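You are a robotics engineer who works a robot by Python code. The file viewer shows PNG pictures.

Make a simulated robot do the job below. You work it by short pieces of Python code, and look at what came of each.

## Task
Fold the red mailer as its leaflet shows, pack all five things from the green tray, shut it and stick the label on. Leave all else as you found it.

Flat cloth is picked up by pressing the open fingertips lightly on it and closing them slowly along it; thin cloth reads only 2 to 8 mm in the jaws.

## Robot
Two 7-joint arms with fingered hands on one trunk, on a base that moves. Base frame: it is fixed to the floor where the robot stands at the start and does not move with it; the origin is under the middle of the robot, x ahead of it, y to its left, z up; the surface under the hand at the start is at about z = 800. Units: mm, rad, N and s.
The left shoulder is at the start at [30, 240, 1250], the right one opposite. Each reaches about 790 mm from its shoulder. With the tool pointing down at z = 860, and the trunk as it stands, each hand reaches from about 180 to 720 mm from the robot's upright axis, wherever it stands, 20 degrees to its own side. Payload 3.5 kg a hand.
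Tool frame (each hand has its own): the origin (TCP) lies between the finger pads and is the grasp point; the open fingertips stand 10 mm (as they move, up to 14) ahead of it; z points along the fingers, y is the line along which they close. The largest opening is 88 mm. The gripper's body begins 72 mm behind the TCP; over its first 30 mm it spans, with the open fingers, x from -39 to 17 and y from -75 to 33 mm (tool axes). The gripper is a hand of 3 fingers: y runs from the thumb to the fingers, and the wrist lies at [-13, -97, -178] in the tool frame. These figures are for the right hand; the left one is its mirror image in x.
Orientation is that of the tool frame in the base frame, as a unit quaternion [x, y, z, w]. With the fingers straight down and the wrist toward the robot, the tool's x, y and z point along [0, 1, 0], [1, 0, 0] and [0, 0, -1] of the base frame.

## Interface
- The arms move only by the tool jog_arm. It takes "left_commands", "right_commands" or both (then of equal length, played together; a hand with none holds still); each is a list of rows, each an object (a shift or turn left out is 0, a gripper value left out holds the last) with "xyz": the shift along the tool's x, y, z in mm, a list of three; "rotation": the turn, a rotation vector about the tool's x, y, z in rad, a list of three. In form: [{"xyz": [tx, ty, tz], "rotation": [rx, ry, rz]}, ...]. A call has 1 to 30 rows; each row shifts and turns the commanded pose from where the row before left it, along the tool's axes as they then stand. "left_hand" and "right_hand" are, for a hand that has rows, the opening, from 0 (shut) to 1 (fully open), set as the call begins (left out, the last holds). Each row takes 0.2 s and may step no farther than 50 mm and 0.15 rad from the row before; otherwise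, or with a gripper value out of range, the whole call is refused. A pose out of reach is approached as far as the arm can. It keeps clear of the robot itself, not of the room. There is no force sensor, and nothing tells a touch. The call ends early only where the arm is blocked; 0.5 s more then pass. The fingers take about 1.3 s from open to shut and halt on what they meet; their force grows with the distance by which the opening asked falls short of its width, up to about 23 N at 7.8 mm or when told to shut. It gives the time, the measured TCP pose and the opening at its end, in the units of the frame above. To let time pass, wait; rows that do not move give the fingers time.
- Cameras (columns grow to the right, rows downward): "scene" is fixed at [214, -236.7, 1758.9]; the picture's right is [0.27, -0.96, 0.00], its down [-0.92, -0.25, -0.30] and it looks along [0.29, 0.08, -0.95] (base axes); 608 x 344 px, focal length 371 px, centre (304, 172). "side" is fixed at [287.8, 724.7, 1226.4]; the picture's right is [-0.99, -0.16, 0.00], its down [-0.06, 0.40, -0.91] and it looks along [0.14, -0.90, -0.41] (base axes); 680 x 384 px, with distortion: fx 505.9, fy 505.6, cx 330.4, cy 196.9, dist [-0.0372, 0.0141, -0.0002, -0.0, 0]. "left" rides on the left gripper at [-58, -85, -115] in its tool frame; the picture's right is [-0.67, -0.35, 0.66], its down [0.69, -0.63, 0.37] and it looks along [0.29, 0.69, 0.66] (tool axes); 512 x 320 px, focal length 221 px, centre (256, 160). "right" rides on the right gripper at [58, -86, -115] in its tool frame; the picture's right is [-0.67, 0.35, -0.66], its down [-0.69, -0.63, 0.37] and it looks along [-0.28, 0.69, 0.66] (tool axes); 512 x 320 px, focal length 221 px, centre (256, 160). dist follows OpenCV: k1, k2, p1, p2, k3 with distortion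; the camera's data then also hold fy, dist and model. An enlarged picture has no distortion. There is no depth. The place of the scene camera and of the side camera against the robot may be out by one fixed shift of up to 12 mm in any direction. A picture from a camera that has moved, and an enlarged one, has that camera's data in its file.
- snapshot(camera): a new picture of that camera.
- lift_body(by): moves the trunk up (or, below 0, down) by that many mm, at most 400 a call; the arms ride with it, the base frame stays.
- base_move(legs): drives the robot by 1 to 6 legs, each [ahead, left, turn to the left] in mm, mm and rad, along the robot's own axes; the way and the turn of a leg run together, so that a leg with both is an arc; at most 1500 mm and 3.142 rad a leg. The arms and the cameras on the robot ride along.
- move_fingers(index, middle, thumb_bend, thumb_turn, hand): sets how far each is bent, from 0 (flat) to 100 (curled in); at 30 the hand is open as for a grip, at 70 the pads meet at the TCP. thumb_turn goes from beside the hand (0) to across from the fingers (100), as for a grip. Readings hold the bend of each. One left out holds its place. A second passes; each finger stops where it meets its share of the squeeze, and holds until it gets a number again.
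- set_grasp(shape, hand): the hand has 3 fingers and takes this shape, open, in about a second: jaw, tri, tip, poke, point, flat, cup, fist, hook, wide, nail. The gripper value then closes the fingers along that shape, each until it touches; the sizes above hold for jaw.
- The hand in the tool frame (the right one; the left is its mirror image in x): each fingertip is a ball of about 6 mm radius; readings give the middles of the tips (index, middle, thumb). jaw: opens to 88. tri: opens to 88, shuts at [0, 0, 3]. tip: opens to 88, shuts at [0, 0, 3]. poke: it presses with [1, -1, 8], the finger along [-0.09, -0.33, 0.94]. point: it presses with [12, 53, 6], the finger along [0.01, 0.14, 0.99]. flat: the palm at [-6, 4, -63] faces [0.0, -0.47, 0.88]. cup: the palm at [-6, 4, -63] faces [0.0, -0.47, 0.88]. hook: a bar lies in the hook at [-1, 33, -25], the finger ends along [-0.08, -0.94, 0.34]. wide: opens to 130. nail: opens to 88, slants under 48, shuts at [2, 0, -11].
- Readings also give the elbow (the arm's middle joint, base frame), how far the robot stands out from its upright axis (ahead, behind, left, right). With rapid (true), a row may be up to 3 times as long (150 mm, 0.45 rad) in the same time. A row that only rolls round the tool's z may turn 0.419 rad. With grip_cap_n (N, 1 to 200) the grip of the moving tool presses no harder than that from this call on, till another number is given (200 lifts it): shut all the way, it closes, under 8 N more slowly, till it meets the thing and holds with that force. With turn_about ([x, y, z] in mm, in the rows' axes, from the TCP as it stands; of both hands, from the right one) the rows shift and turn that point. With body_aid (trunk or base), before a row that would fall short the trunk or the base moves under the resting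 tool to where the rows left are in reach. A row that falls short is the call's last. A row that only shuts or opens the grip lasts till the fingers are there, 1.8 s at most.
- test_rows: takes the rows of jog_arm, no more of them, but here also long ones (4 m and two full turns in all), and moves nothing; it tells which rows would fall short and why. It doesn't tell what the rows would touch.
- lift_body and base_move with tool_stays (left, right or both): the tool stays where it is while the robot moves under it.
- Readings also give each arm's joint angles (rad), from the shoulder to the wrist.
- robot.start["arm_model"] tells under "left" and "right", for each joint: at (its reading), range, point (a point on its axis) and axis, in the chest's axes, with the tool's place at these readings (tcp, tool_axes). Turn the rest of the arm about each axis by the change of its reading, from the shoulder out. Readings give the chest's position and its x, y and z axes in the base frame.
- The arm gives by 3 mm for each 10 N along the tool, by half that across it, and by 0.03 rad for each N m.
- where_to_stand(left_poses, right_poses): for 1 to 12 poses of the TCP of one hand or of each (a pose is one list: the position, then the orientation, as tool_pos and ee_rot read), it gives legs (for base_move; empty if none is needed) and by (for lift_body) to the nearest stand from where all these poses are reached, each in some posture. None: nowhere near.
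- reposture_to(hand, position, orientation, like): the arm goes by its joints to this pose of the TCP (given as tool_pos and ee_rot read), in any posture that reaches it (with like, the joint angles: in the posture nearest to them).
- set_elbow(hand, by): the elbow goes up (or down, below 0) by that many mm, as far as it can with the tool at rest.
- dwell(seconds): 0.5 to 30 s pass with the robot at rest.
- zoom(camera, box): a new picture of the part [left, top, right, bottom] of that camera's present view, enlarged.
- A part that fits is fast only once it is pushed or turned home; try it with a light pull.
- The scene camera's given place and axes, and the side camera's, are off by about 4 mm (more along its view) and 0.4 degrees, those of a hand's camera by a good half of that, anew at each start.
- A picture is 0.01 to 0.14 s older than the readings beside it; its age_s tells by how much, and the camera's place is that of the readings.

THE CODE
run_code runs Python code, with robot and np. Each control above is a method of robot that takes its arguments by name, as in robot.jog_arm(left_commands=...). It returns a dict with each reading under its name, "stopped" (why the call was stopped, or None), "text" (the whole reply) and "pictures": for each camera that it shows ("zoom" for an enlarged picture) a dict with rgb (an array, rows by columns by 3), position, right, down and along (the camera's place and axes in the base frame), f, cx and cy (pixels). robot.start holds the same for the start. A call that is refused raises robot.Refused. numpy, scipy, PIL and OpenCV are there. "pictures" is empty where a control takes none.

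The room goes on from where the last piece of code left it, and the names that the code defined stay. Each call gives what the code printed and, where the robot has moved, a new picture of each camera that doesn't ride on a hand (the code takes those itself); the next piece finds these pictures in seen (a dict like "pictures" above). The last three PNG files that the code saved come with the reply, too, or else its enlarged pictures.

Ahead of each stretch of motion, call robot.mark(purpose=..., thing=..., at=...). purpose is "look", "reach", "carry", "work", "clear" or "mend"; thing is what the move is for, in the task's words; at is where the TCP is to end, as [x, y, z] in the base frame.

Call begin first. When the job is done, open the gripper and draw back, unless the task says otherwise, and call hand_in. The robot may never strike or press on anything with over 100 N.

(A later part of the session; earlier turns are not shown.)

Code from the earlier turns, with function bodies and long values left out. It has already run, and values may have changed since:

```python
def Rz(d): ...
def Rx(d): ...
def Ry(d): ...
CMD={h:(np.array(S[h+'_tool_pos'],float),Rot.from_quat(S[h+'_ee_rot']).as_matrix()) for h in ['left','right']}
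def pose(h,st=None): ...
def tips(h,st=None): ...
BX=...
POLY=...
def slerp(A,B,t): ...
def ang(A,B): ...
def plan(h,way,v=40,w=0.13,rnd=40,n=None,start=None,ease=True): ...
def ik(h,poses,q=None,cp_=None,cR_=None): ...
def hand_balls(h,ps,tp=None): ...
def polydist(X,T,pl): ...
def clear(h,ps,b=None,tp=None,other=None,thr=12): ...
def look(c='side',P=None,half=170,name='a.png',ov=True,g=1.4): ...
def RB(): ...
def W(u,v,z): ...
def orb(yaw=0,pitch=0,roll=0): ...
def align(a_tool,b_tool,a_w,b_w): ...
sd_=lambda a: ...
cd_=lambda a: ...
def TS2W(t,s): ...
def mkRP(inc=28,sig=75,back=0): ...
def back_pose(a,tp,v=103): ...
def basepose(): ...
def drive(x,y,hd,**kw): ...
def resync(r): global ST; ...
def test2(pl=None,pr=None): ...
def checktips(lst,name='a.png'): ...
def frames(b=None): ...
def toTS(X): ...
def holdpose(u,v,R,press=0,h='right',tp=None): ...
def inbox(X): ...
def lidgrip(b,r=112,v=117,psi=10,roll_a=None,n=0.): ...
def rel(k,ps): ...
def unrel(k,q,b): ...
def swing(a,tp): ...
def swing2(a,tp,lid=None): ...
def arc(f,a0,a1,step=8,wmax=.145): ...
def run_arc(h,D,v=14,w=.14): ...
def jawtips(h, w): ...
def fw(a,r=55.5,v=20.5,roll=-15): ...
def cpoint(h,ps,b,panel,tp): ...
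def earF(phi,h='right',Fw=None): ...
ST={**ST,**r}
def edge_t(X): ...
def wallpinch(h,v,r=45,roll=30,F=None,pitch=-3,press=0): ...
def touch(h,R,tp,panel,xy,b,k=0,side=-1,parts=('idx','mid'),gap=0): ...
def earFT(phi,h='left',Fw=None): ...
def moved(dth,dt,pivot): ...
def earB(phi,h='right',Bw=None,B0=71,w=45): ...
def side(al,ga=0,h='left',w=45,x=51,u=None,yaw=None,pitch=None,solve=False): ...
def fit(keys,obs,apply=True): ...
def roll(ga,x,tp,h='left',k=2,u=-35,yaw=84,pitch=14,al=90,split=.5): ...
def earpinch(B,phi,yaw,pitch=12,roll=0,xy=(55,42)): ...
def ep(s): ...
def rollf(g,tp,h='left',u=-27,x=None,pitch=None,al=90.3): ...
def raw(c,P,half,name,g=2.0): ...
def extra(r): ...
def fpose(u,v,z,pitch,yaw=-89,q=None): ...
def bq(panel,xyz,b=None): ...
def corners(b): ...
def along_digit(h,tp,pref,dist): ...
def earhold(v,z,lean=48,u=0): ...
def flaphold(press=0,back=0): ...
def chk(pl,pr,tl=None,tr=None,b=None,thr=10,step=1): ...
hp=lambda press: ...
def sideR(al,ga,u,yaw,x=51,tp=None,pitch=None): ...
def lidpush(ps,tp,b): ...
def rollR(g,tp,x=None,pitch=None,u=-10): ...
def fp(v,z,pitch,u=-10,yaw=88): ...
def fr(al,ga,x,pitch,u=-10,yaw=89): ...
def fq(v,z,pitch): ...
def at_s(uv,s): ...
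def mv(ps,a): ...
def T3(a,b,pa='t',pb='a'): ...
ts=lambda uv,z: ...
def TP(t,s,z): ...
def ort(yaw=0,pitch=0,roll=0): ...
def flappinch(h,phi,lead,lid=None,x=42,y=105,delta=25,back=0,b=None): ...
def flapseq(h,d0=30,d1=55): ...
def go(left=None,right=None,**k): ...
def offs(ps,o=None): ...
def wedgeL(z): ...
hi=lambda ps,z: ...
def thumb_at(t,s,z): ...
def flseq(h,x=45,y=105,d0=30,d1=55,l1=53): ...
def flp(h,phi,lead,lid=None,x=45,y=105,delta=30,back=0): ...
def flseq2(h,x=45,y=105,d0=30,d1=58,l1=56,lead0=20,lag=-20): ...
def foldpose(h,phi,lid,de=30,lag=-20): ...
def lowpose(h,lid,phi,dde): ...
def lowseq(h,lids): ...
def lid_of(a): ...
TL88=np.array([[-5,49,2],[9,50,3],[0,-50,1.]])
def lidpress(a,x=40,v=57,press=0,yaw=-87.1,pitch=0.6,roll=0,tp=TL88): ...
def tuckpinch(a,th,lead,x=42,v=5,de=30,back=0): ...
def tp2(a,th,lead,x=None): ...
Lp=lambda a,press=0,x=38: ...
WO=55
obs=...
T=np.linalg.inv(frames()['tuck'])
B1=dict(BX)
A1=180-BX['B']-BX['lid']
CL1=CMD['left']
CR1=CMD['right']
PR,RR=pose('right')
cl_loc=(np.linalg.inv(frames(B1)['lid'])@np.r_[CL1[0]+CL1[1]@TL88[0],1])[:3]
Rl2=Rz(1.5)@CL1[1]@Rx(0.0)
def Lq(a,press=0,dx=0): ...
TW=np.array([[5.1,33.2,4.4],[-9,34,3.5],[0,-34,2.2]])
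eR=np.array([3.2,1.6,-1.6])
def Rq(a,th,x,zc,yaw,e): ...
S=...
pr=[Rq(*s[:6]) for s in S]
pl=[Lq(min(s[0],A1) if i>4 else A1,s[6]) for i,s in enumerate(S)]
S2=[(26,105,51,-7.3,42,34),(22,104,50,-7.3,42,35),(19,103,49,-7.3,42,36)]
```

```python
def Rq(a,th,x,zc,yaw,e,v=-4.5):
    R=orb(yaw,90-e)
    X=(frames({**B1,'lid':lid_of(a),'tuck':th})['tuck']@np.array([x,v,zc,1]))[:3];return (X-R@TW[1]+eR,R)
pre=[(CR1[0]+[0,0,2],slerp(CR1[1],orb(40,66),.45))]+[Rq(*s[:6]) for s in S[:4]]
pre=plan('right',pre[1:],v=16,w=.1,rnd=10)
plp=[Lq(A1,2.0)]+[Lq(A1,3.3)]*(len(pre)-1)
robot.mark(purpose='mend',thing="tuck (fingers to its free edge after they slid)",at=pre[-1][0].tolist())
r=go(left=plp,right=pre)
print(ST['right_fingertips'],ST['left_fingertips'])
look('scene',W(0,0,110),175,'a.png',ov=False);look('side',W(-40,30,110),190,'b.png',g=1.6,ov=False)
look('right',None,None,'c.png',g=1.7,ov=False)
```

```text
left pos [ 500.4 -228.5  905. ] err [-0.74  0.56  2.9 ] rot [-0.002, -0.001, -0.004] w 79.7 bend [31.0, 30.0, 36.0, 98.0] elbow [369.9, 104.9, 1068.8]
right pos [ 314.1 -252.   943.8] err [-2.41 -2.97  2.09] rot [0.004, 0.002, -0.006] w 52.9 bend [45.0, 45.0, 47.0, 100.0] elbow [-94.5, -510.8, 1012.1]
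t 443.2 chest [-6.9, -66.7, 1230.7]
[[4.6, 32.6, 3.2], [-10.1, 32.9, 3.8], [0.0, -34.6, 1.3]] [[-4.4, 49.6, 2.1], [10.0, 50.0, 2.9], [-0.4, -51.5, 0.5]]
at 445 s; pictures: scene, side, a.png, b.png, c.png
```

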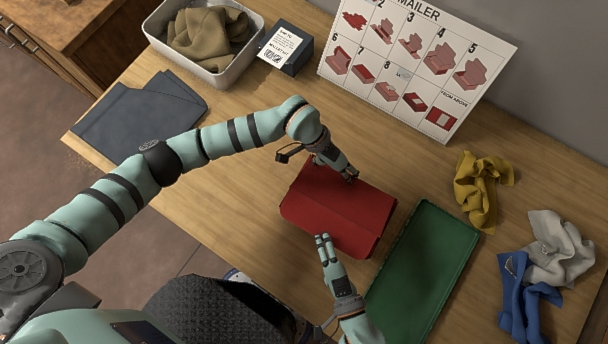

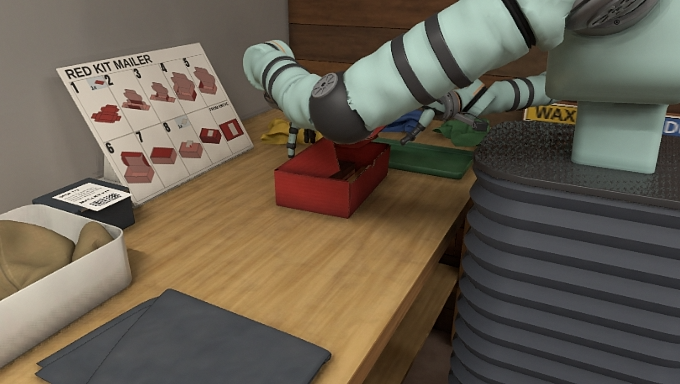

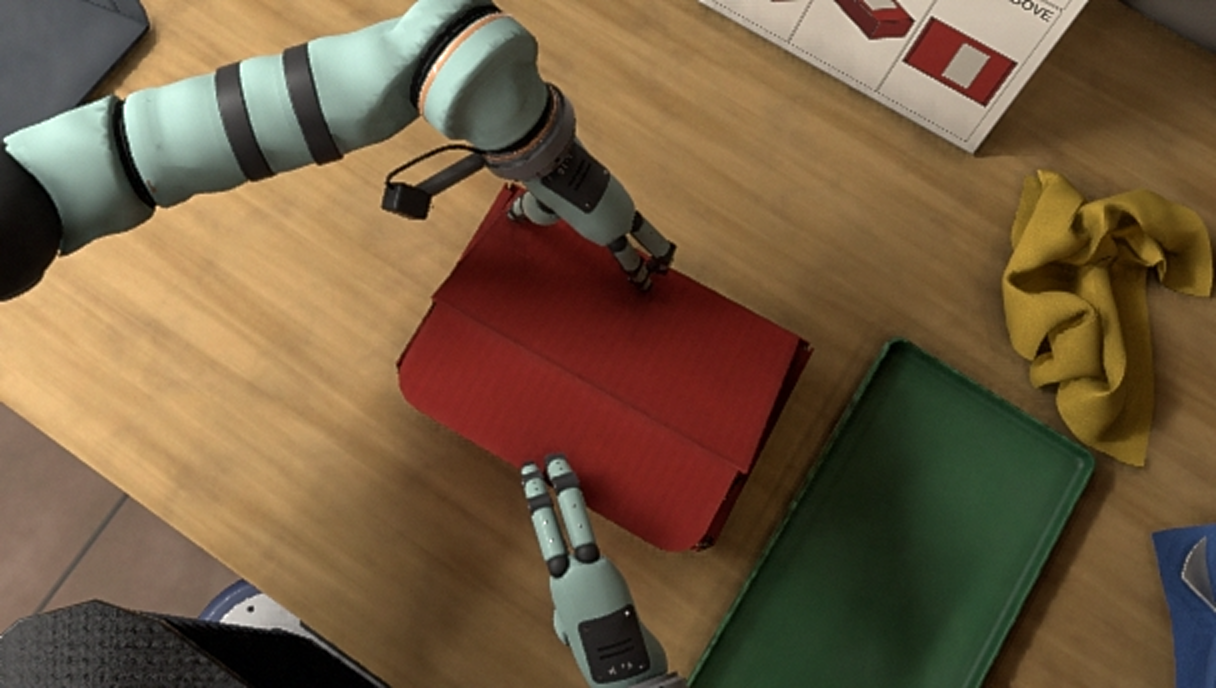

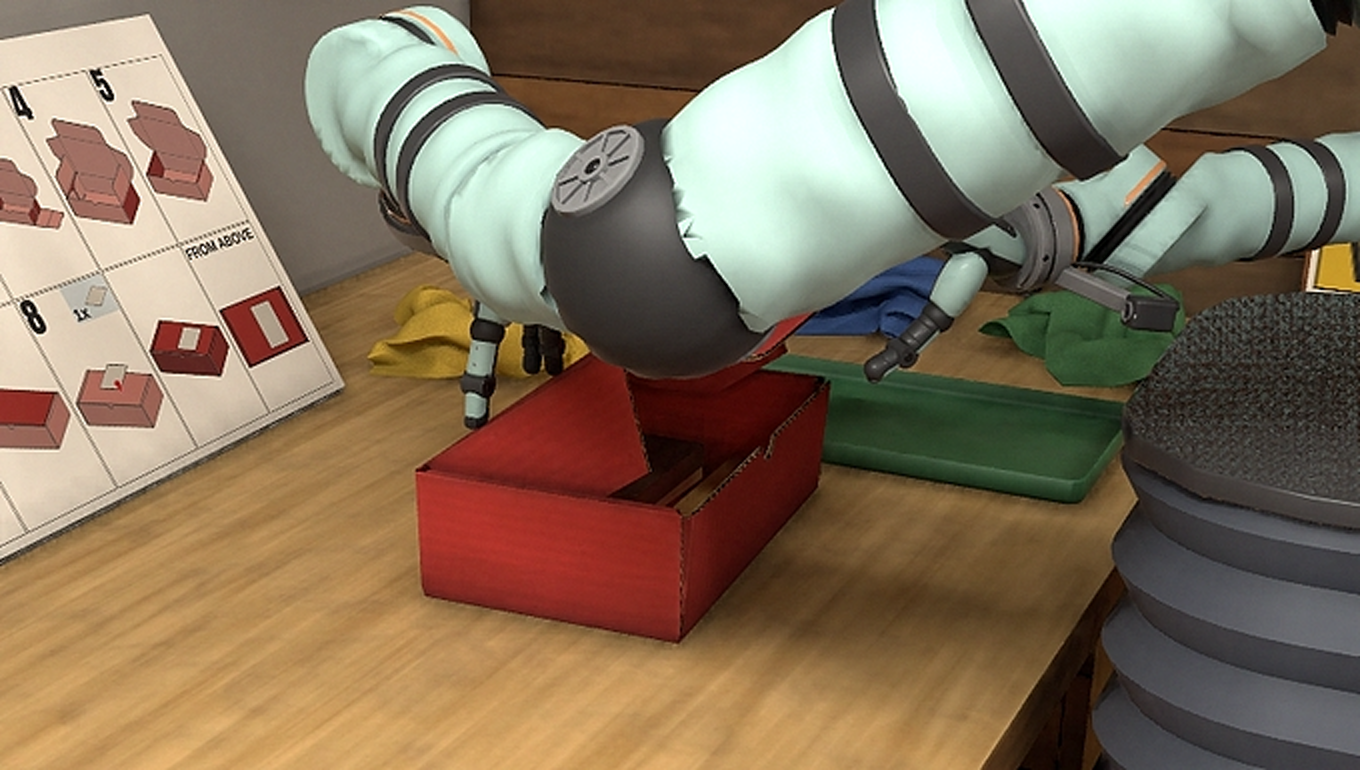

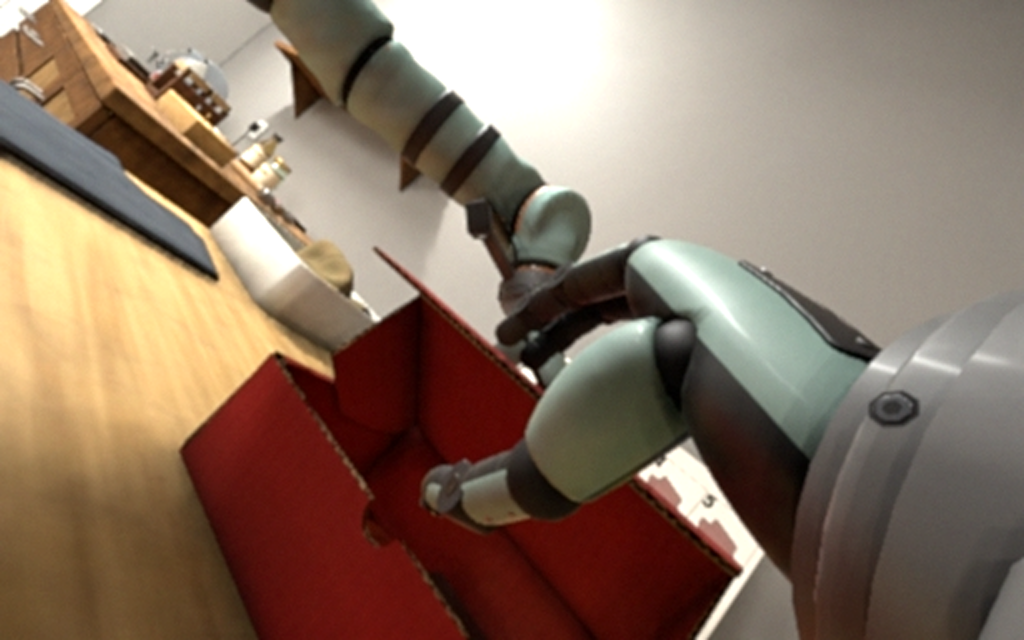

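```python
S=[(35,43,56,-7.5,48,40,3.3),(34.5,50,56,-7.3,48,40,3.3),(34,58,55.5,-7.3,48,39,3.3),(34,66,55,-7.3,47,38,3.3),(34,74,54.5,-7.3,46,37,3.4),(34,82,54,-7.3,45,36,3.6),(34,88,53.5,-7.3,44,35,4.0)]
pr=[Rq(*s[:6]) for s in S];pl=[Lq(A1,s[6]) for s in S]
robot.mark(purpose='work',thing="fold the lid's front tuck",at=pr[-1][0].tolist())
r=go(left=pl,right=pr)
print(ST['right_fingertips'],ST['left_fingertips'])
BX.update(lid=lid_of(34),tuck=88)
look('scene',W(0,0,110),175,'a.png',ov=False);look('side',W(-40,30,110),150,'b.png',g=1.6,ov=False)
look('right',None,None,'c.png',g=1.7,ov=False)
```

```text
left pos [ 501.  -228.7  902.5] err [0.25 0.27 0.98] rot [-0.006, -0.002, -0.004] w 79.5 bend [30.0, 30.0, 37.0, 97.0] elbow [369.9, 104.9, 1068.8]
right pos [ 333.2 -252.   892. ] err [-2.24 -0.74  0.14] rot [0.002, -0.001, 0.0] w 53.1 bend [45.0, 45.0, 47.0, 100.0] elbow [-99.4, -460.7, 975.7]
t 447.4 chest [-8.2, -65.6, 1231.3]
[[4.6, 32.6, 3.2], [-8.2, 33.5, 2.5], [0.0, -34.6, 1.3]] [[-5.1, 50.2, 2.0], [10.0, 50.0, 2.9], [0.8, -48.6, 0.3]]
at 449 s; pictures: scene, side, a.png, b.png, c.png
```

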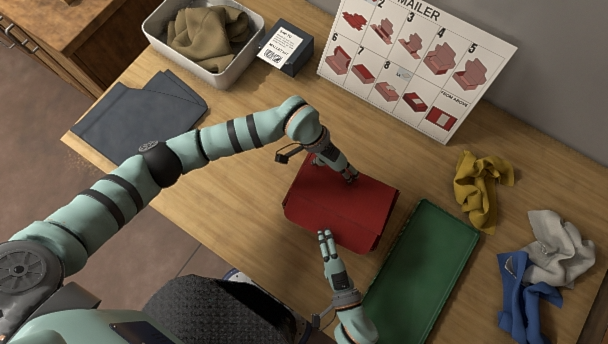

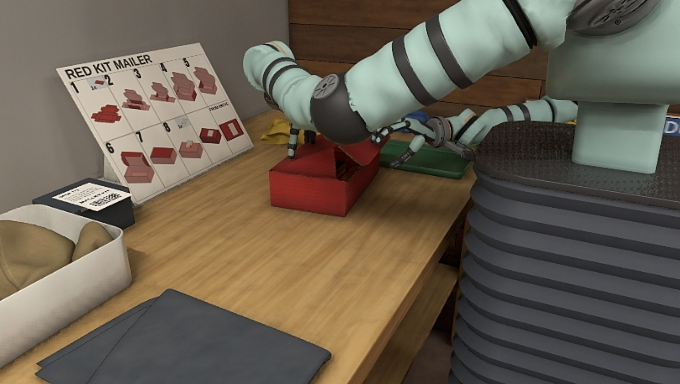

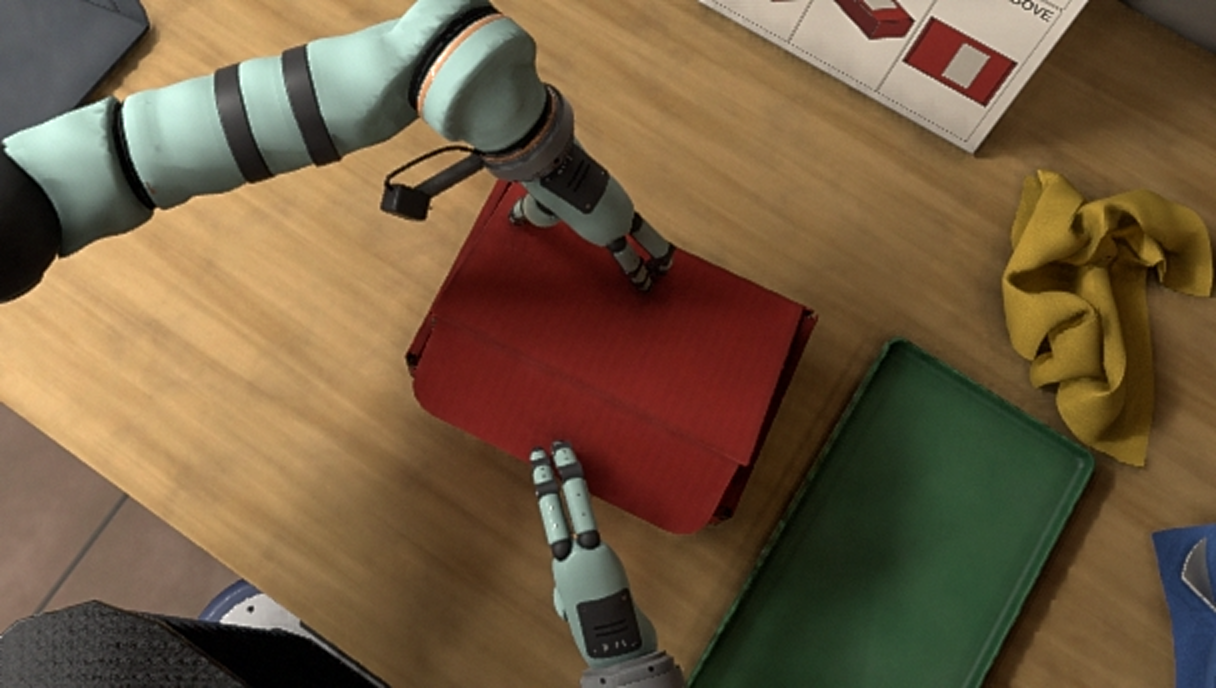

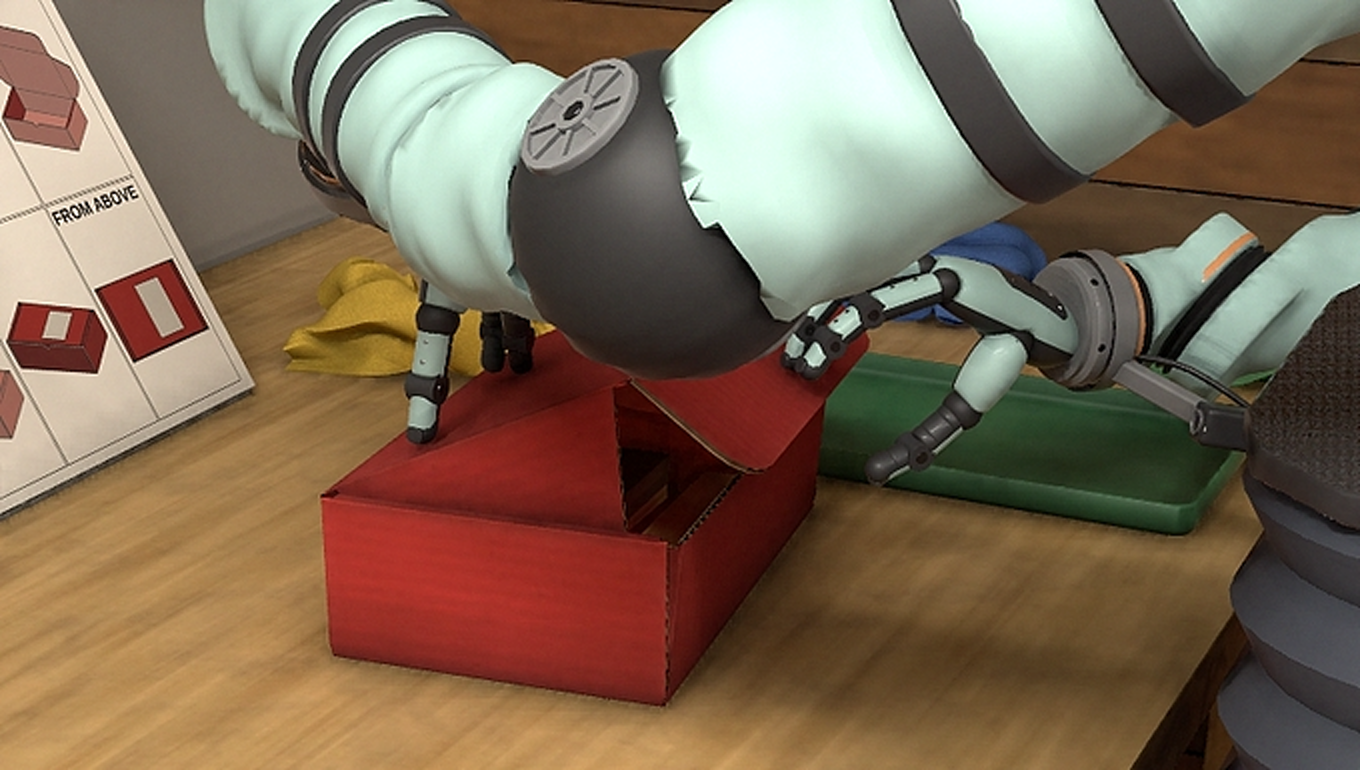

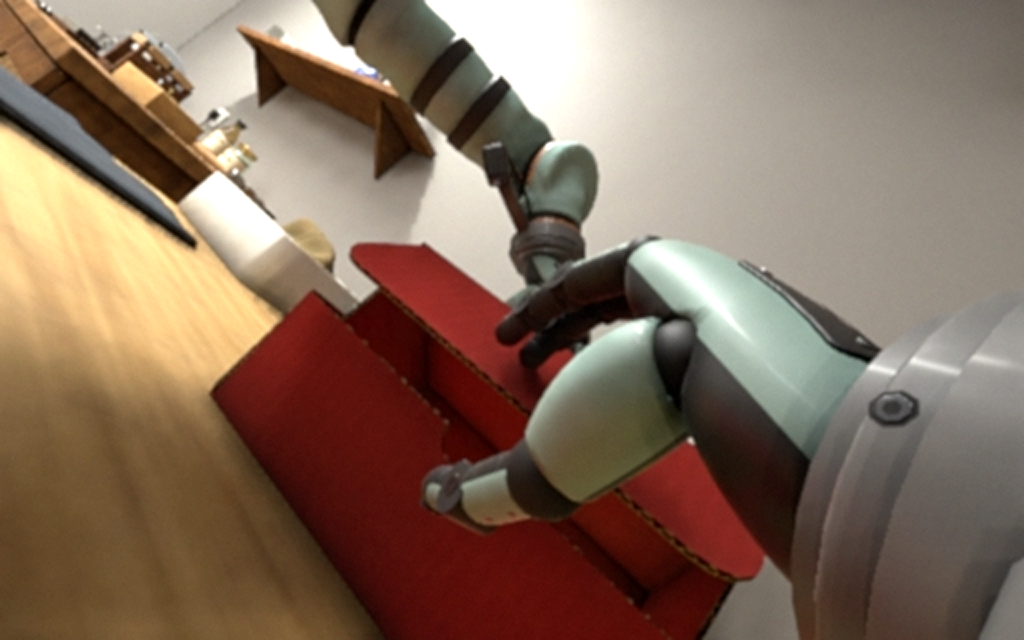

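```python
BX.update(tuck=58,lid=68)
obs=[('b','oL',(74,-77.5,-1.5),(322,498)),('b','base',(77.5,124.2,-1.5),(331,655)),('b','oL',(74,77.5,-1.5),(667,543)),('b','base',(-77.5,124.2,-1.5),(665,705)),('b','base',(-77.5,-124.2,-1.5),(815,503)),('b','lid',(150,112.5,-1.5),(626,381)),('b','tuck',(62,102,0),(748,469)),
('a','oL',(74,77.5,-1.5),(405,358)),('a','oR',(74,77.5,-1.5),(818,317)),('a','oR',(74,-77.5,-1.5),(733,519)),('a','lid',(150,112.5,-1.5),(432,314)),('a','lid',(150,-112.5,-1.5),(750,465)),('a','tuck',(67,-88,-1.5),(668,531)),('a','tuck',(67,88,-1.5),(433,414)),
('c','lid',(150,112.5,-1.5),(424,244)),('c','F',(73,-120.3,0),(314,291)),('c','base',(-77.5,124.2,-1.5),(211,393)),('c','tuck',(62,102,0),(352,250)),('c','tuck',(62,-102,0),(752,575))]
fit(['x','y','th','lid','B','F','tuck'],obs)
print('a',180-BX['B']-BX['lid'])
T=np.linalg.inv(frames()['lid']);print([(T@np.r_[x,1])[:3] for x in tips('left')])
T=np.linalg.inv(frames()['tuck']);print([(T@np.r_[x,1])[:3] for x in tips('right')])
print(ST['left_joint angles'])
look('scene',W(0,0,110),175,'a.png');look('side',W(-40,30,110),150,'b.png',g=1.6)
look('left',None,None,'c.png',g=1.7)
```

```text
{'x': 451.7, 'y': -266.5, 'th': -0.1907, 'lid': 68.1, 'B': 86.6, 'F': 86.5, 'tuck': 60.5} res mm [1.  1.3 0.2 1.6 2.3 1.6 1.  1.8 1.2 1.8 2.  1.2 1.3 2.2 1.5 1.2 4.1 2.3 3.8]
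a 25.309285512372
[array([52.4 , -3.67, -4.97]), array([ 38.38,  -3.66, -10.66]), array([46.11, 95.07, -8.13])]
[array([ 54.3 ,   9.19, -11.86]), array([46.84, -0.52, -7.98]), array([107.72, -20.43,  16.58])]
[0.956, 0.34, -0.705, 1.178, -2.271, 1.41, 1.941]
at 453 s; pictures: a.png, b.png, c.png
```

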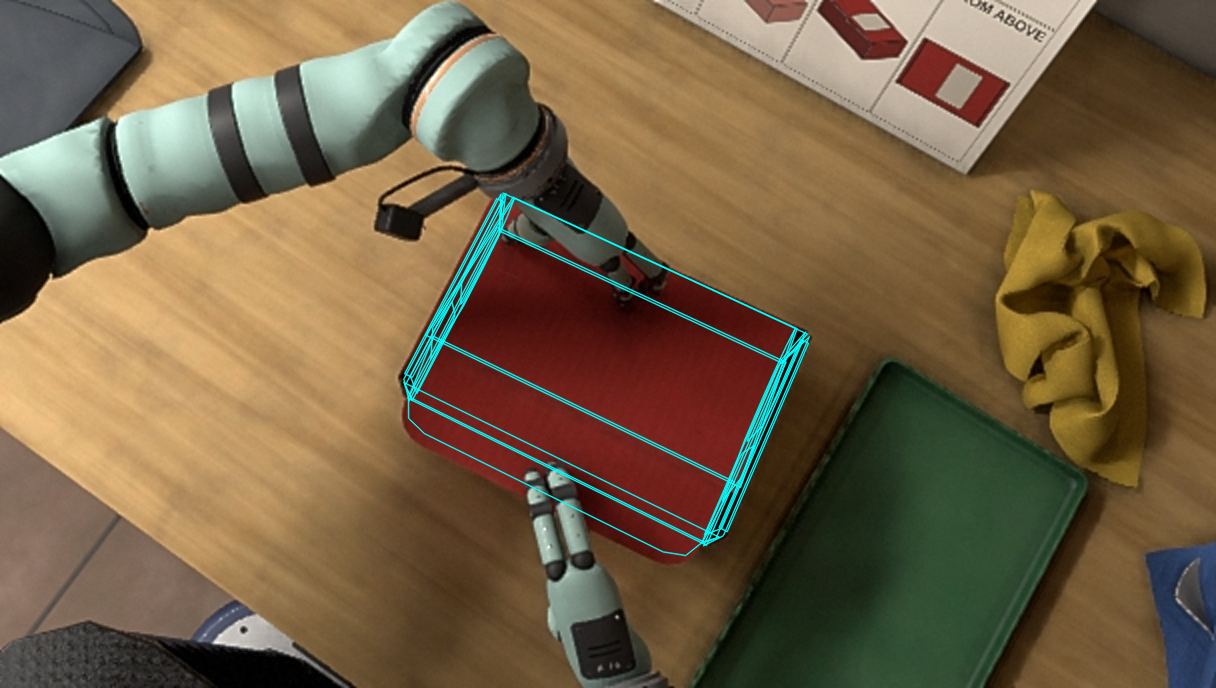

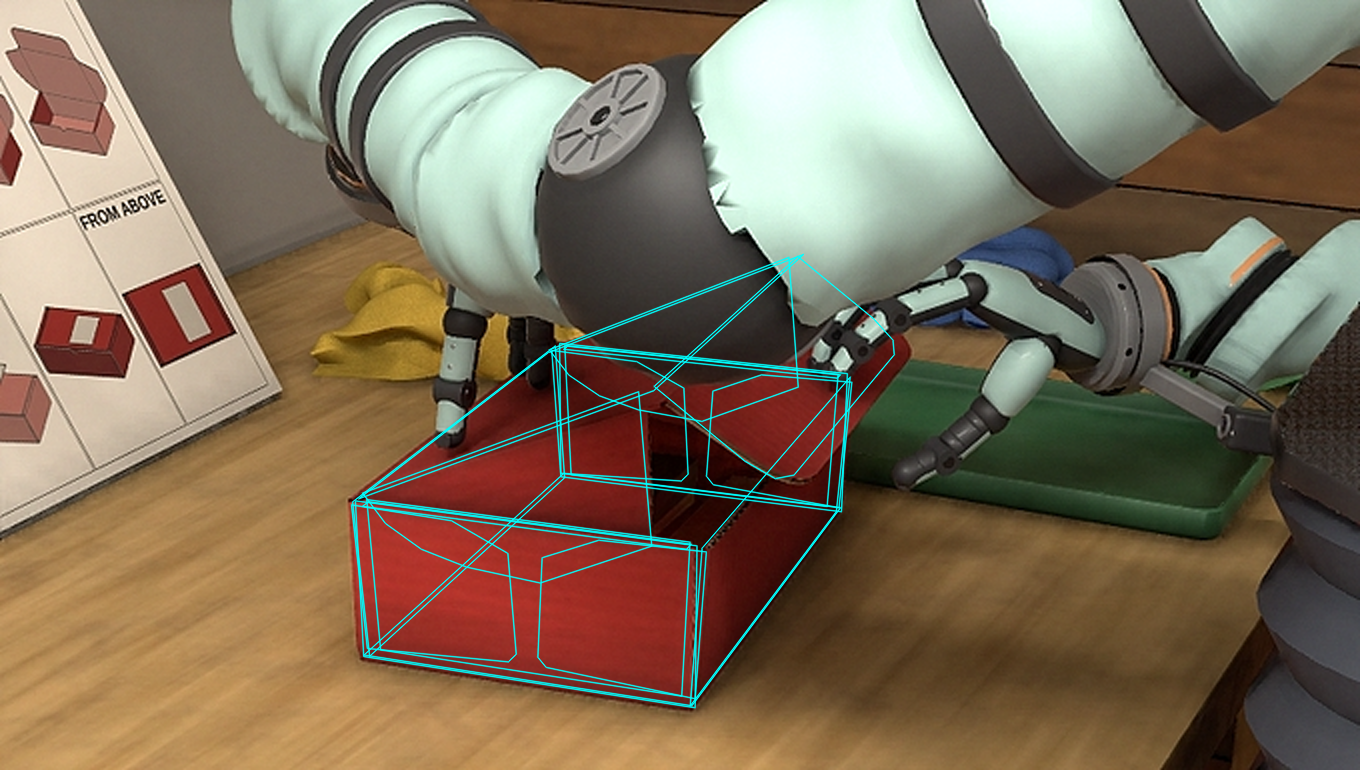

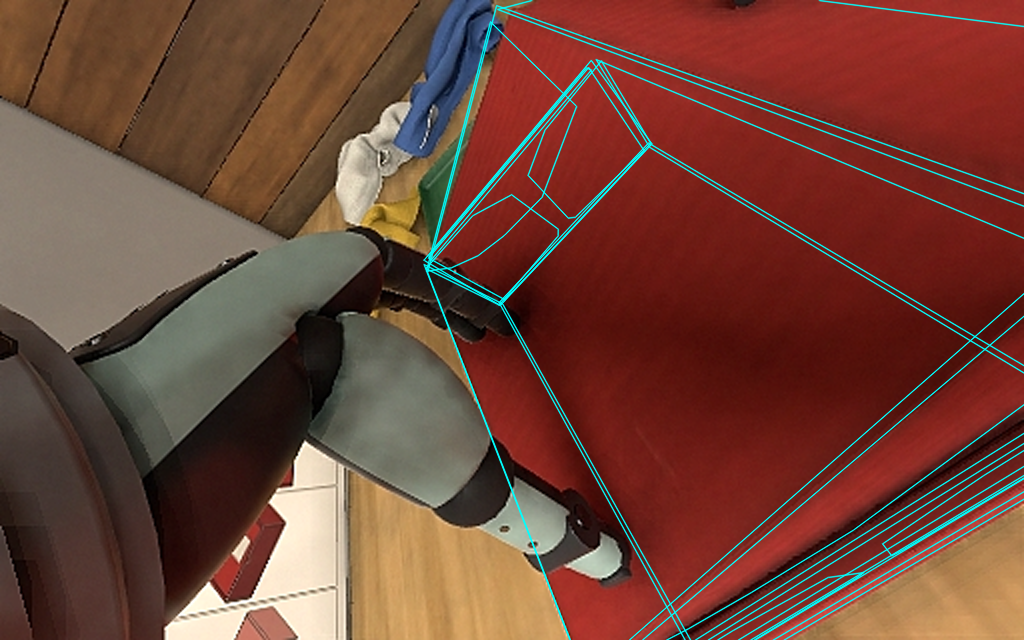

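```python
look('scene',W(0,0,110),175,'a.png',ov=False);look('side',W(-40,30,110),150,'b.png',g=1.6,ov=False)
look('right',None,None,'c.png',g=1.7,ov=False)
```

```text
at 456 s; pictures: a.png, b.png, c.png
```

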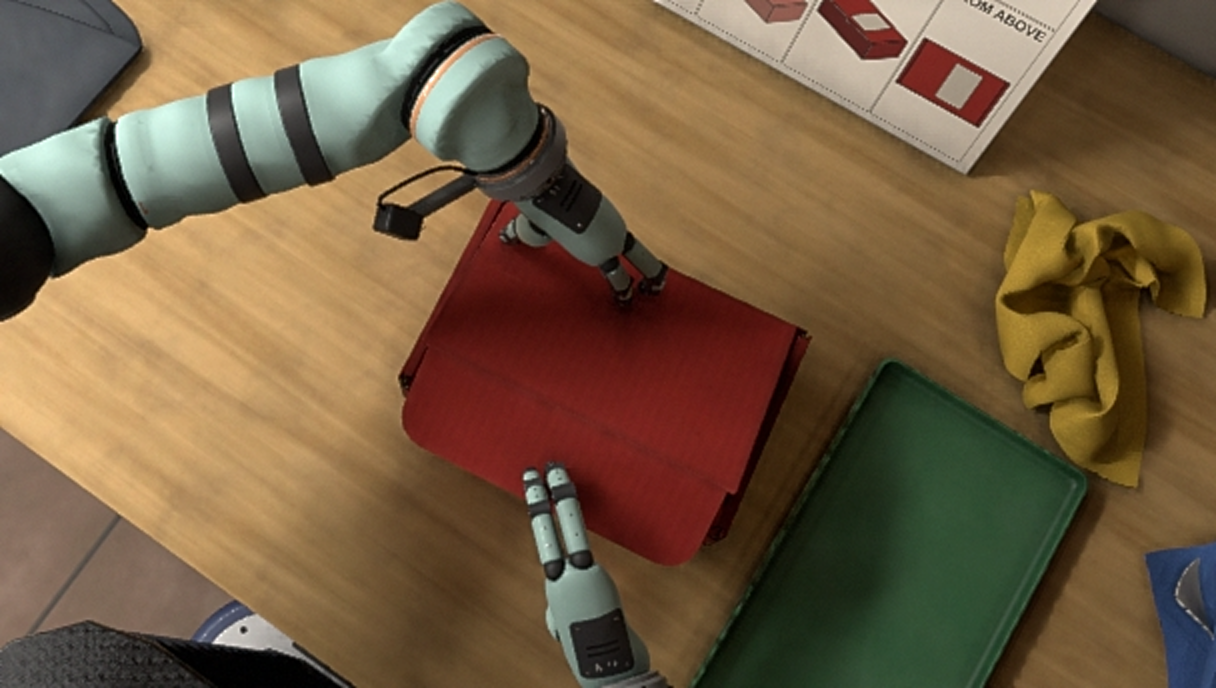

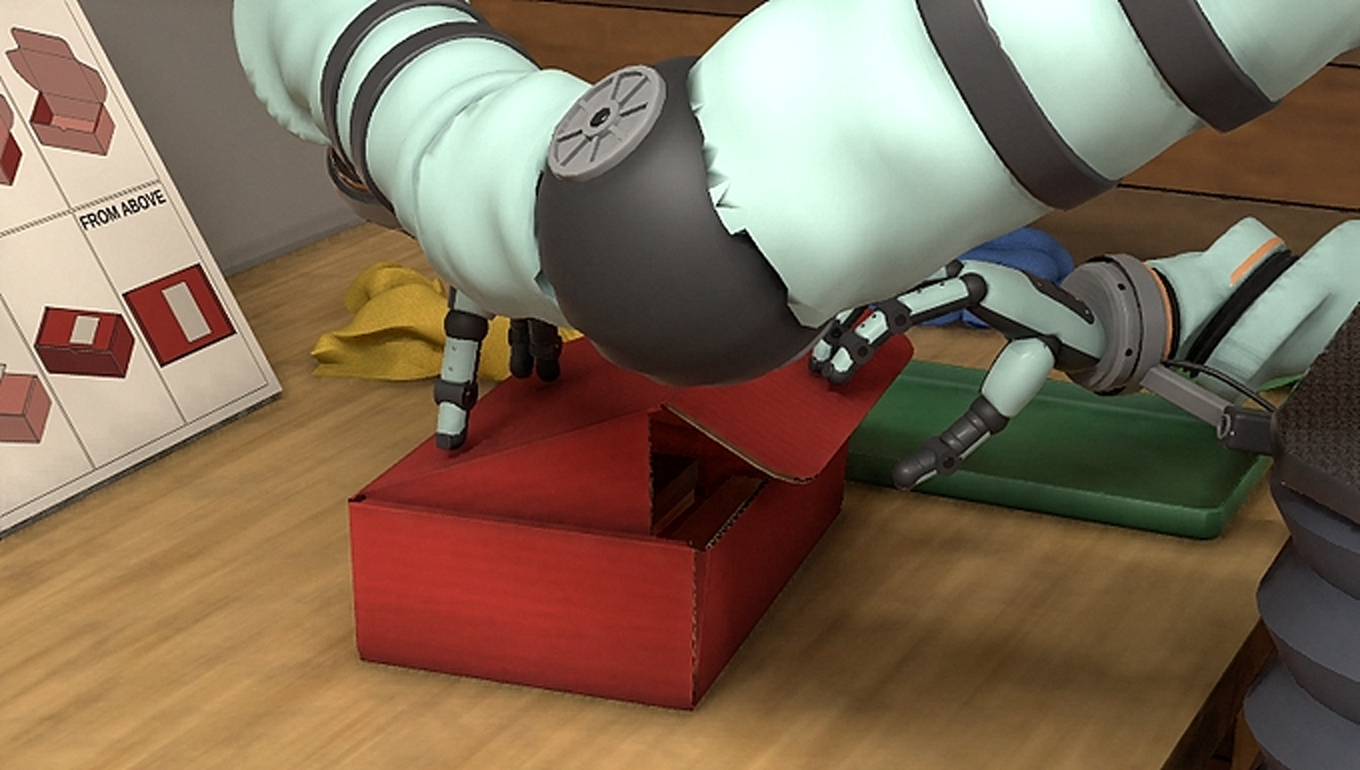

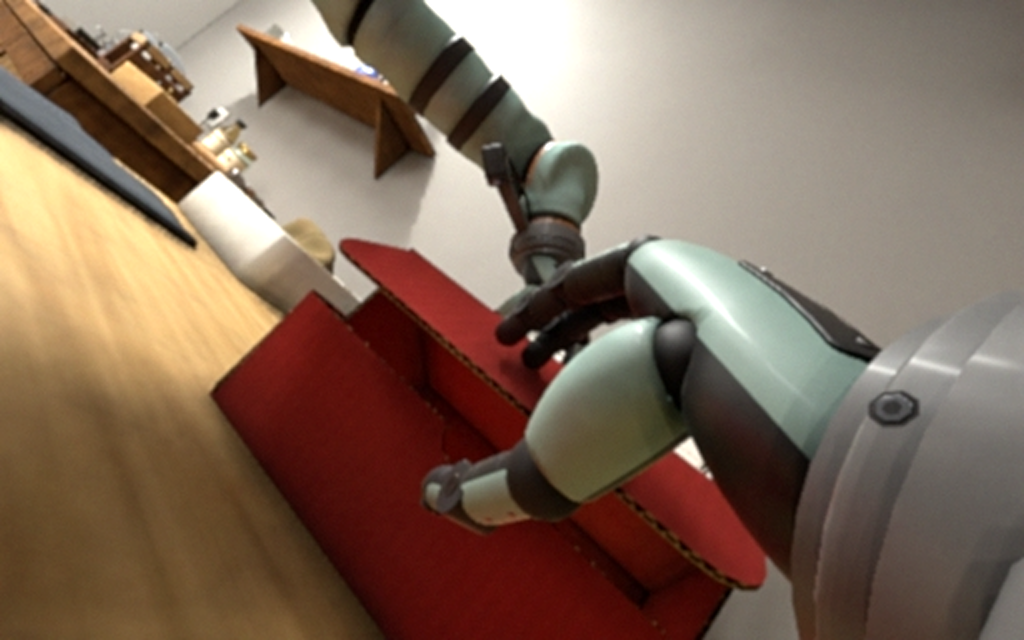

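```python
obs=[('b','oL',(74,-77.5,-1.5),(349,501)),('b','base',(77.5,124.2,-1.5),(359,659)),('b','oL',(74,77.5,-1.5),(694,547)),('b','base',(-77.5,124.2,-1.5),(692,709)),('b','base',(-77.5,-124.2,-1.5),(841,507)),('b','lid',(150,112.5,-1.5),(661,406)),('b','tuck',(62,102,0),(790,480)),
('a','oL',(74,77.5,-1.5),(398,378)),('a','oR',(74,77.5,-1.5),(812,337)),('a','oR',(74,-77.5,-1.5),(724,539)),('a','lid',(150,112.5,-1.5),(424,345)),('a','lid',(150,-112.5,-1.5),(735,494)),('a','tuck',(67,-88,-1.5),(656,562)),('a','tuck',(67,88,-1.5),(420,446)),
('c','lid',(150,112.5,-1.5),(411,250)),('c','F',(73,-120.3,0),(314,291)),('c','base',(-77.5,124.2,-1.5),(211,393)),('c','tuck',(62,102,0),(341,244)),('c','tuck',(62,-102,0),(758,585))]
fit(['x','y','th','lid','B','F','tuck'],obs)
print('a',180-BX['B']-BX['lid'])
T=np.linalg.inv(frames()['lid']);print([(T@np.r_[x,1])[:3] for x in tips('left')])
T=np.linalg.inv(frames()['tuck']);print([(T@np.r_[x,1])[:3] for x in tips('right')])
ub=RB()[:,0];vb=RB()[:,1]
from scipy.optimize import brentq
def clamp(a,yaw,v=10,z=63,push=0,press=0):
    TB=frames()['B'];I=(TB@np.array([z-1.5,v,-(7.7-push),1]))[:3];Tl=np.linalg.inv(frames({**BX,'lid':lid_of(a)})['lid'])
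    f=lambda p:(Tl@np.r_[I+orb(yaw,p)@(TL88[2]-TL88[0]),1])[2]+7.9-press
    p=brentq(f,-60,20);R=orb(yaw,p);return (I-R@TL88[0],R),p,(Tl@np.r_[I+R@(TL88[2]-TL88[0]),1])[:3]
for yaw in(-35,-45,-55,-65):
    for a in(32.5,20,0):
        ps,p,t=clamp(a,yaw);w_=ps[0]+ps[1]@[13,-97,-178]
        X,r_,N=hand_balls('left',ps,TL88);m=np.array([not n.endswith('3') for n in N]);Tt=frames({**BX,'lid':lid_of(a)})
        dd={k:(polydist(X[m],Tt[k],POLY[k])-r_[m]) for k in('lid','B')}
        o=ik('left',plan('left',[ps]))[-1]
        print(yaw,a,round(p,1),t,inbox(w_).round(),{k:(str(N[m][d.argmin()]),round(float(d.min()),1)) for k,d in dd.items()},o[0],round(o[3],3))
    print(test2(plan('left',[clamp(32.5,yaw)[0],clamp(0,yaw)[0]])))
```

```text
{'x': 452.0, 'y': -266.4, 'th': -0.1913, 'lid': 71.6, 'B': 86.7, 'F': 86.3, 'tuck': 49.1} res mm [1.1 1.2 0.5 1.9 2.7 1.1 2.3 1.6 0.8 2.3 3.4 1.8 1.9 2.1 1.8 1.3 3.9 2.6 3.3]
a 21.665331549853448
[array([52.11, -3.82, -8.23]), array([ 37.76,  -3.8 , -13.02]), array([ 45.68,  94.92, -10.97])]
[array([ 48.14,   8.95, -10.48]), array([40.22, -0.76, -7.64]), array([ 97.21, -20.68,  24.94])]
-35 32.5 -34.7 [71.81 60.46 -7.9 ] [ 84.  35. 294.] {'lid': ('idx2', 3.8), 'B': ('idx2', 3.2)} [ 1.42 -0.09 -0.85  0.19 -2.59  1.57  2.71] 0.006
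-35 20 -25.3 [69.97 65.17 -7.9 ] [ 53.  56. 288.] {'lid': ('idx2', 2.3), 'B': ('idx2', 1.6)} [ 1.17  0.14 -0.86  0.85 -2.77  1.62  2.96] 0.0
-35 0 -11.0 [69.56 69.73 -7.9 ] [  9.  87. 267.] {'lid': ('idx2', -0.1), 'B': ('idx2', -1.0)} [ 0.95  0.23 -0.79  1.21 -2.86  1.48  3.  ] 0.128
left hand would fall short: row 11 (row 11: joint 5, 7 at its end (1 is at the shoulder); short by 6.0 mm and 0.105 rad; another posture of the arm reaches the last pose; with body_aid the robot looks for a place from which the rows are in reach)
-45 32.5 -31.4 [62.93 72.93 -7.9 ] [ 79.  45. 292.] {'lid': ('idx2', 2.4), 'B': ('idx2', 1.9)} [ 1.31  0.03 -0.89  0.5  -2.62  1.61  2.65] 0.0
-45 20 -23.1 [59.84 77.63 -7.9 ] [ 55.  68. 285.] {'lid': ('idx2', 1.3), 'B': ('idx2', 0.7)} [ 1.15  0.17 -0.87  0.89 -2.7   1.56  2.81] 0.001
-45 0 -11.0 [58.02 82.13 -7.9 ] [ 23. 100. 267.] {'lid': ('idx2', -0.3), 'B': ('idx2', -1.1)} [ 0.97  0.26 -0.81  1.18 -2.81  1.41  2.93] 0.001
every row is in reach
-55 32.5 -27.2 [51.39 84.6  -7.9 ] [ 75.  59. 289.] {'lid': ('idx2', 1.0), 'B': ('idx2', 0.7)} [ 1.25  0.1  -0.89  0.66 -2.6   1.57  2.53] 0.0
-55 20 -20.5 [47.43 88.55 -7.9 ] [ 60.  81. 282.] {'lid': ('idx2', 0.4), 'B': ('idx2', -0.1)} [ 1.13  0.2  -0.85  0.9  -2.64  1.51  2.62] 0.0
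-55 0 -11.0 [44.51 92.33 -7.9 ] [ 40. 110. 267.] {'lid': ('idx2', -0.4), 'B': ('idx2', -1.2)} [ 0.99  0.26 -0.78  1.11 -2.69  1.38  2.69] 0.0
every row is in reach
-65 32.5 -22.3 [37.03 94.79 -7.9 ] [ 76.  78. 284.] {'lid': ('idx2', -0.2), 'B': ('idx2', -0.5)} [ 1.19  0.16 -0.86  0.75 -2.55  1.5   2.38] 0.0
-65 20 -17.4 [32.92 97.45 -7.9 ] [ 68.  95. 278.] {'lid': ('idx2', -0.4), 'B': ('idx2', -0.8)} [ 1.12  0.21 -0.82  0.89 -2.56  1.45  2.41] 0.001
-65 0 -11.0 [ 29.43 100.03  -7.9 ] [ 58. 116. 267.] {'lid': ('idx2', -0.6), 'B': ('idx2', -1.4)} [ 1.02  0.25 -0.76  1.01 -2.57  1.37  2.44] 0.001
every row is in reach
at 456 s; pictures: scene, side
```

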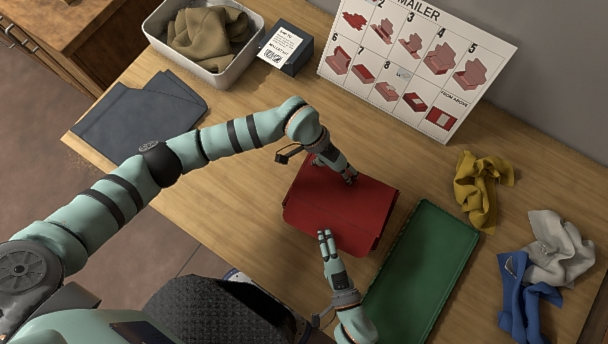

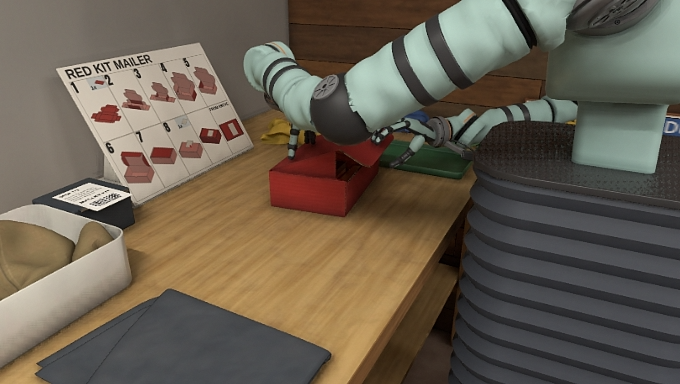

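```python
B2=dict(BX);oL3=np.array([-.2,-.8,-1.8])
Cq=lambda a,push=1.5,press=0:offs(clamp(a,-52,v=15,z=64,push=push,press=press)[0],oL3)
c_end,p_end,t_end=clamp(32.5,-52,v=15,z=64,push=1.5);TH=c_end[0]+c_end[1]@TL88[2];print(p_end,t_end,inbox(TH))
def about_thumb(yaw,pitch,d=(0,0,0)):
    R=orb(yaw,pitch);return offs((TH+RB()@np.array(d,float)-R@TL88[2],R),oL3)
wl=[about_thumb(-78,-1,(2,4,-2)),about_thumb(-58,-8,(5,2,0)),about_thumb(-48,-18,(7,0,0)),about_thumb(-50,p_end,(6,0,-1)),Cq(32.5)]
pl=plan('left',wl,v=14,w=.11,rnd=3)
for i,p in enumerate(pl):
    q=offs(p,-oL3);print(i,inbox(q[0]+q[1]@TL88[0]),inbox(q[0]+q[1]@TL88[2]),clear('left',q,None,TL88,thr=9))
eR=np.array([2.3,1.5,-1.0]);TW=np.array([[4.8,32.8,3.4],[-9.3,33.2,3.5],[0,-34.4,1.5]])
def Rq(a,th,x,zc,yaw,e,v=-3):
    R=orb(yaw,90-e)
    X=(frames({**B2,'lid':lid_of(a),'tuck':th})['tuck']@np.array([x,v,zc,1]))[:3];return (X-R@TW[1]+eR,R)
pr0=[Rq(25,45,44,-10,42,34),Rq(30,43,50,-12,43,34),Rq(34,42,57,-14,44,34)]
S=[(33,42,58,-7.5,44,34),(31,50,57.5,-7.3,44,33),(30.5,59,56.5,-7.3,44,32),(30.5,68,55.5,-7.3,44,31),(30.5,77,54.5,-7.3,45,30),(30.5,86,53.5,-7.3,46,30),(30,95,52.5,-7.3,48,30),(29,103,52,-7.3,50,30),(28.5,109,51.5,-7.3,52,30)]
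for s,p in zip([(25,45),(30,43),(34,42)]+S,pr0+[Rq(*s) for s in S]):
    print(s[:2],inbox(p[0]),inbox(p[0]+p[1]@[-13,-97,-178]).round(),clear('right',offs(p,-eR),{'lid':lid_of(s[0]),'tuck':s[1]},TW,thr=35))
print(test2(pl,[CMD['right']]*(len(pl)-3)+pr0))
```

```text
-28.47419577175818 [56.91 86.28 -7.9 ] [ 36.92  86.28 111.62]
0 [ 41.01  -3.95 103.3 ] [ 40.45  95.18 104.07] lid:idx3 4.5
1 [ 50.28  -6.53 105.74] [ 39.39  91.98 107.84] lid:th3 8.0
2 [ 60.07  -6.42 105.37] [ 39.22  90.38 109.92] 
3 [ 70.16  -3.89 102.52] [ 39.91  90.18 110.5 ] 
4 [80.1  -0.84 99.64] [ 40.8   89.45 111.08] 
5 [89.37  2.8  96.06] [ 41.83  88.39 111.56] 
6 [95.8   7.07 89.32] [ 42.56  87.66 111.66] 
7 [101.15  11.7   81.97] [ 43.5   86.69 111.63] 
8 [99.42 14.63 72.17] [ 43.35  86.44 111.25] 
9 [92.49 16.24 62.99] [ 41.28  86.29 110.91] B:idx3 4.7; lid:idx2 6.6
10 [86.26 15.   63.54] [ 36.92  86.28 111.62] B:idx3 -1.5; lid:idx2 0.4
(25, 45) [-120.24   -8.54  105.55] [-262. -153.  125.] tuck:mid3 2.3
(30, 43) [-120.72   -8.93  123.26] [-259. -156.  142.] tuck:mid3 4.3
(34, 42) [-122.01   -9.31  137.62] [-258. -159.  157.] tuck:mid3 6.3
(33, 42) [-123.52   -9.31  127.84] [-260. -159.  147.] tuck:mid3 -0.2
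(31, 50) [-124.25   -9.    112.88] [-261. -159.  128.] tuck:mid3 -0.4
(30.5, 59) [-120.99   -8.68  102.67] [-258. -159.  115.] tuck:mid3 -0.4
(30.5, 68) [-115.99   -8.36   94.86] [-253. -158.  103.] tuck:mid3 -0.4
(30.5, 77) [-109.87   -8.4    88.  ] [-244. -161.   93.] F:th3 34.9; tuck:mid3 -0.4
(30.5, 86) [-103.25   -8.75   82.55] [-235. -164.   88.] F:th3 28.4; tuck:mid3 -0.4
(30, 95) [-96.11  -9.46  76.88] [-222. -169.   82.] F:th3 21.3; lid:mid2 34.8; tuck:mid3 -0.4
(29, 103) [-89.64 -10.15  71.13] [-210. -174.   76.] F:th3 14.8; lid:mid1 29.8; tuck:mid3 -0.4
(28.5, 109) [-84.29 -10.83  68.36] [-199. -179.   73.] base:th3 34.4; F:th3 9.2; lid:mid1 25.1; tuck:mid3 -0.4; table:th3 32.4
every row is in reach
at 456 s; pictures: scene, side
```

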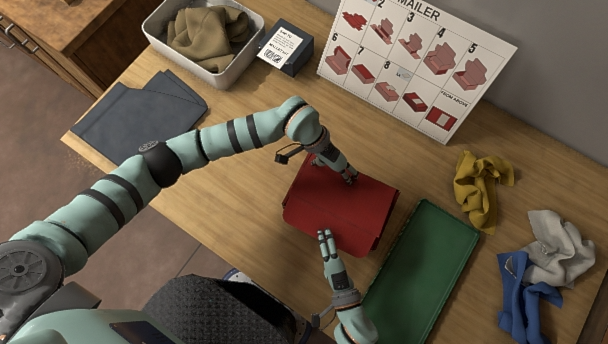

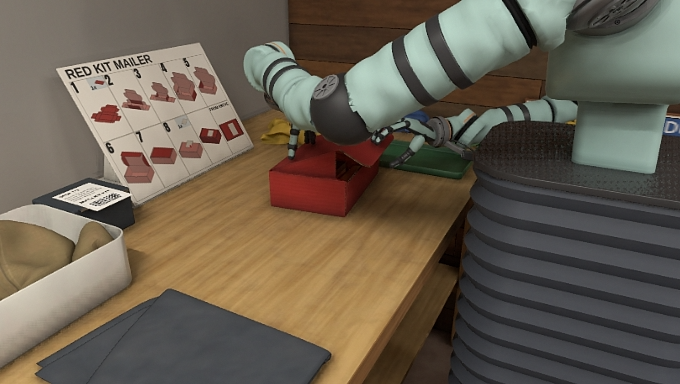

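```python
robot.mark(purpose='mend',thing='hold the box from behind (it slid back), fingers to the tuck again',at=Cq(32.5)[0].tolist())
r=go(left=pl+[pl[-1]],right=[CMD['right']]*(len(pl)-2)+pr0)
print(ST['right_fingertips'],ST['left_fingertips'])
BX.update(lid=lid_of(33),tuck=42)
look('scene',W(0,0,110),175,'a.png',ov=False);look('side',W(-10,30,100),150,'b.png',g=1.6,ov=False)
look('right',None,None,'c.png',g=1.7,ov=False)
```

```text
left pos [ 525.2 -229.4  889. ] err [ 0.55 -0.3   2.14] rot [-0.007, -0.002, -0.004] w 81.4 bend [31.0, 30.0, 34.0, 97.0] elbow [374.1, 16.1, 1134.3]
right pos [ 330.2 -254.3  937.3] err [-0.26 -1.94 -0.32] rot [0.0, 0.005, -0.006] w 53.1 bend [45.0, 45.0, 47.0, 100.0] elbow [-95.2, -490.5, 996.7]
t 459.6 chest [-6.5, -66.4, 1230.8]
[[4.6, 32.6, 3.2], [-9.0, 33.2, 3.2], [0.0, -34.6, 1.3]] [[-4.6, 47.6, 2.3], [10.0, 50.0, 2.9], [-0.1, -50.5, 1.6]]
at 460 s; pictures: scene, side, a.png, b.png, c.png
```

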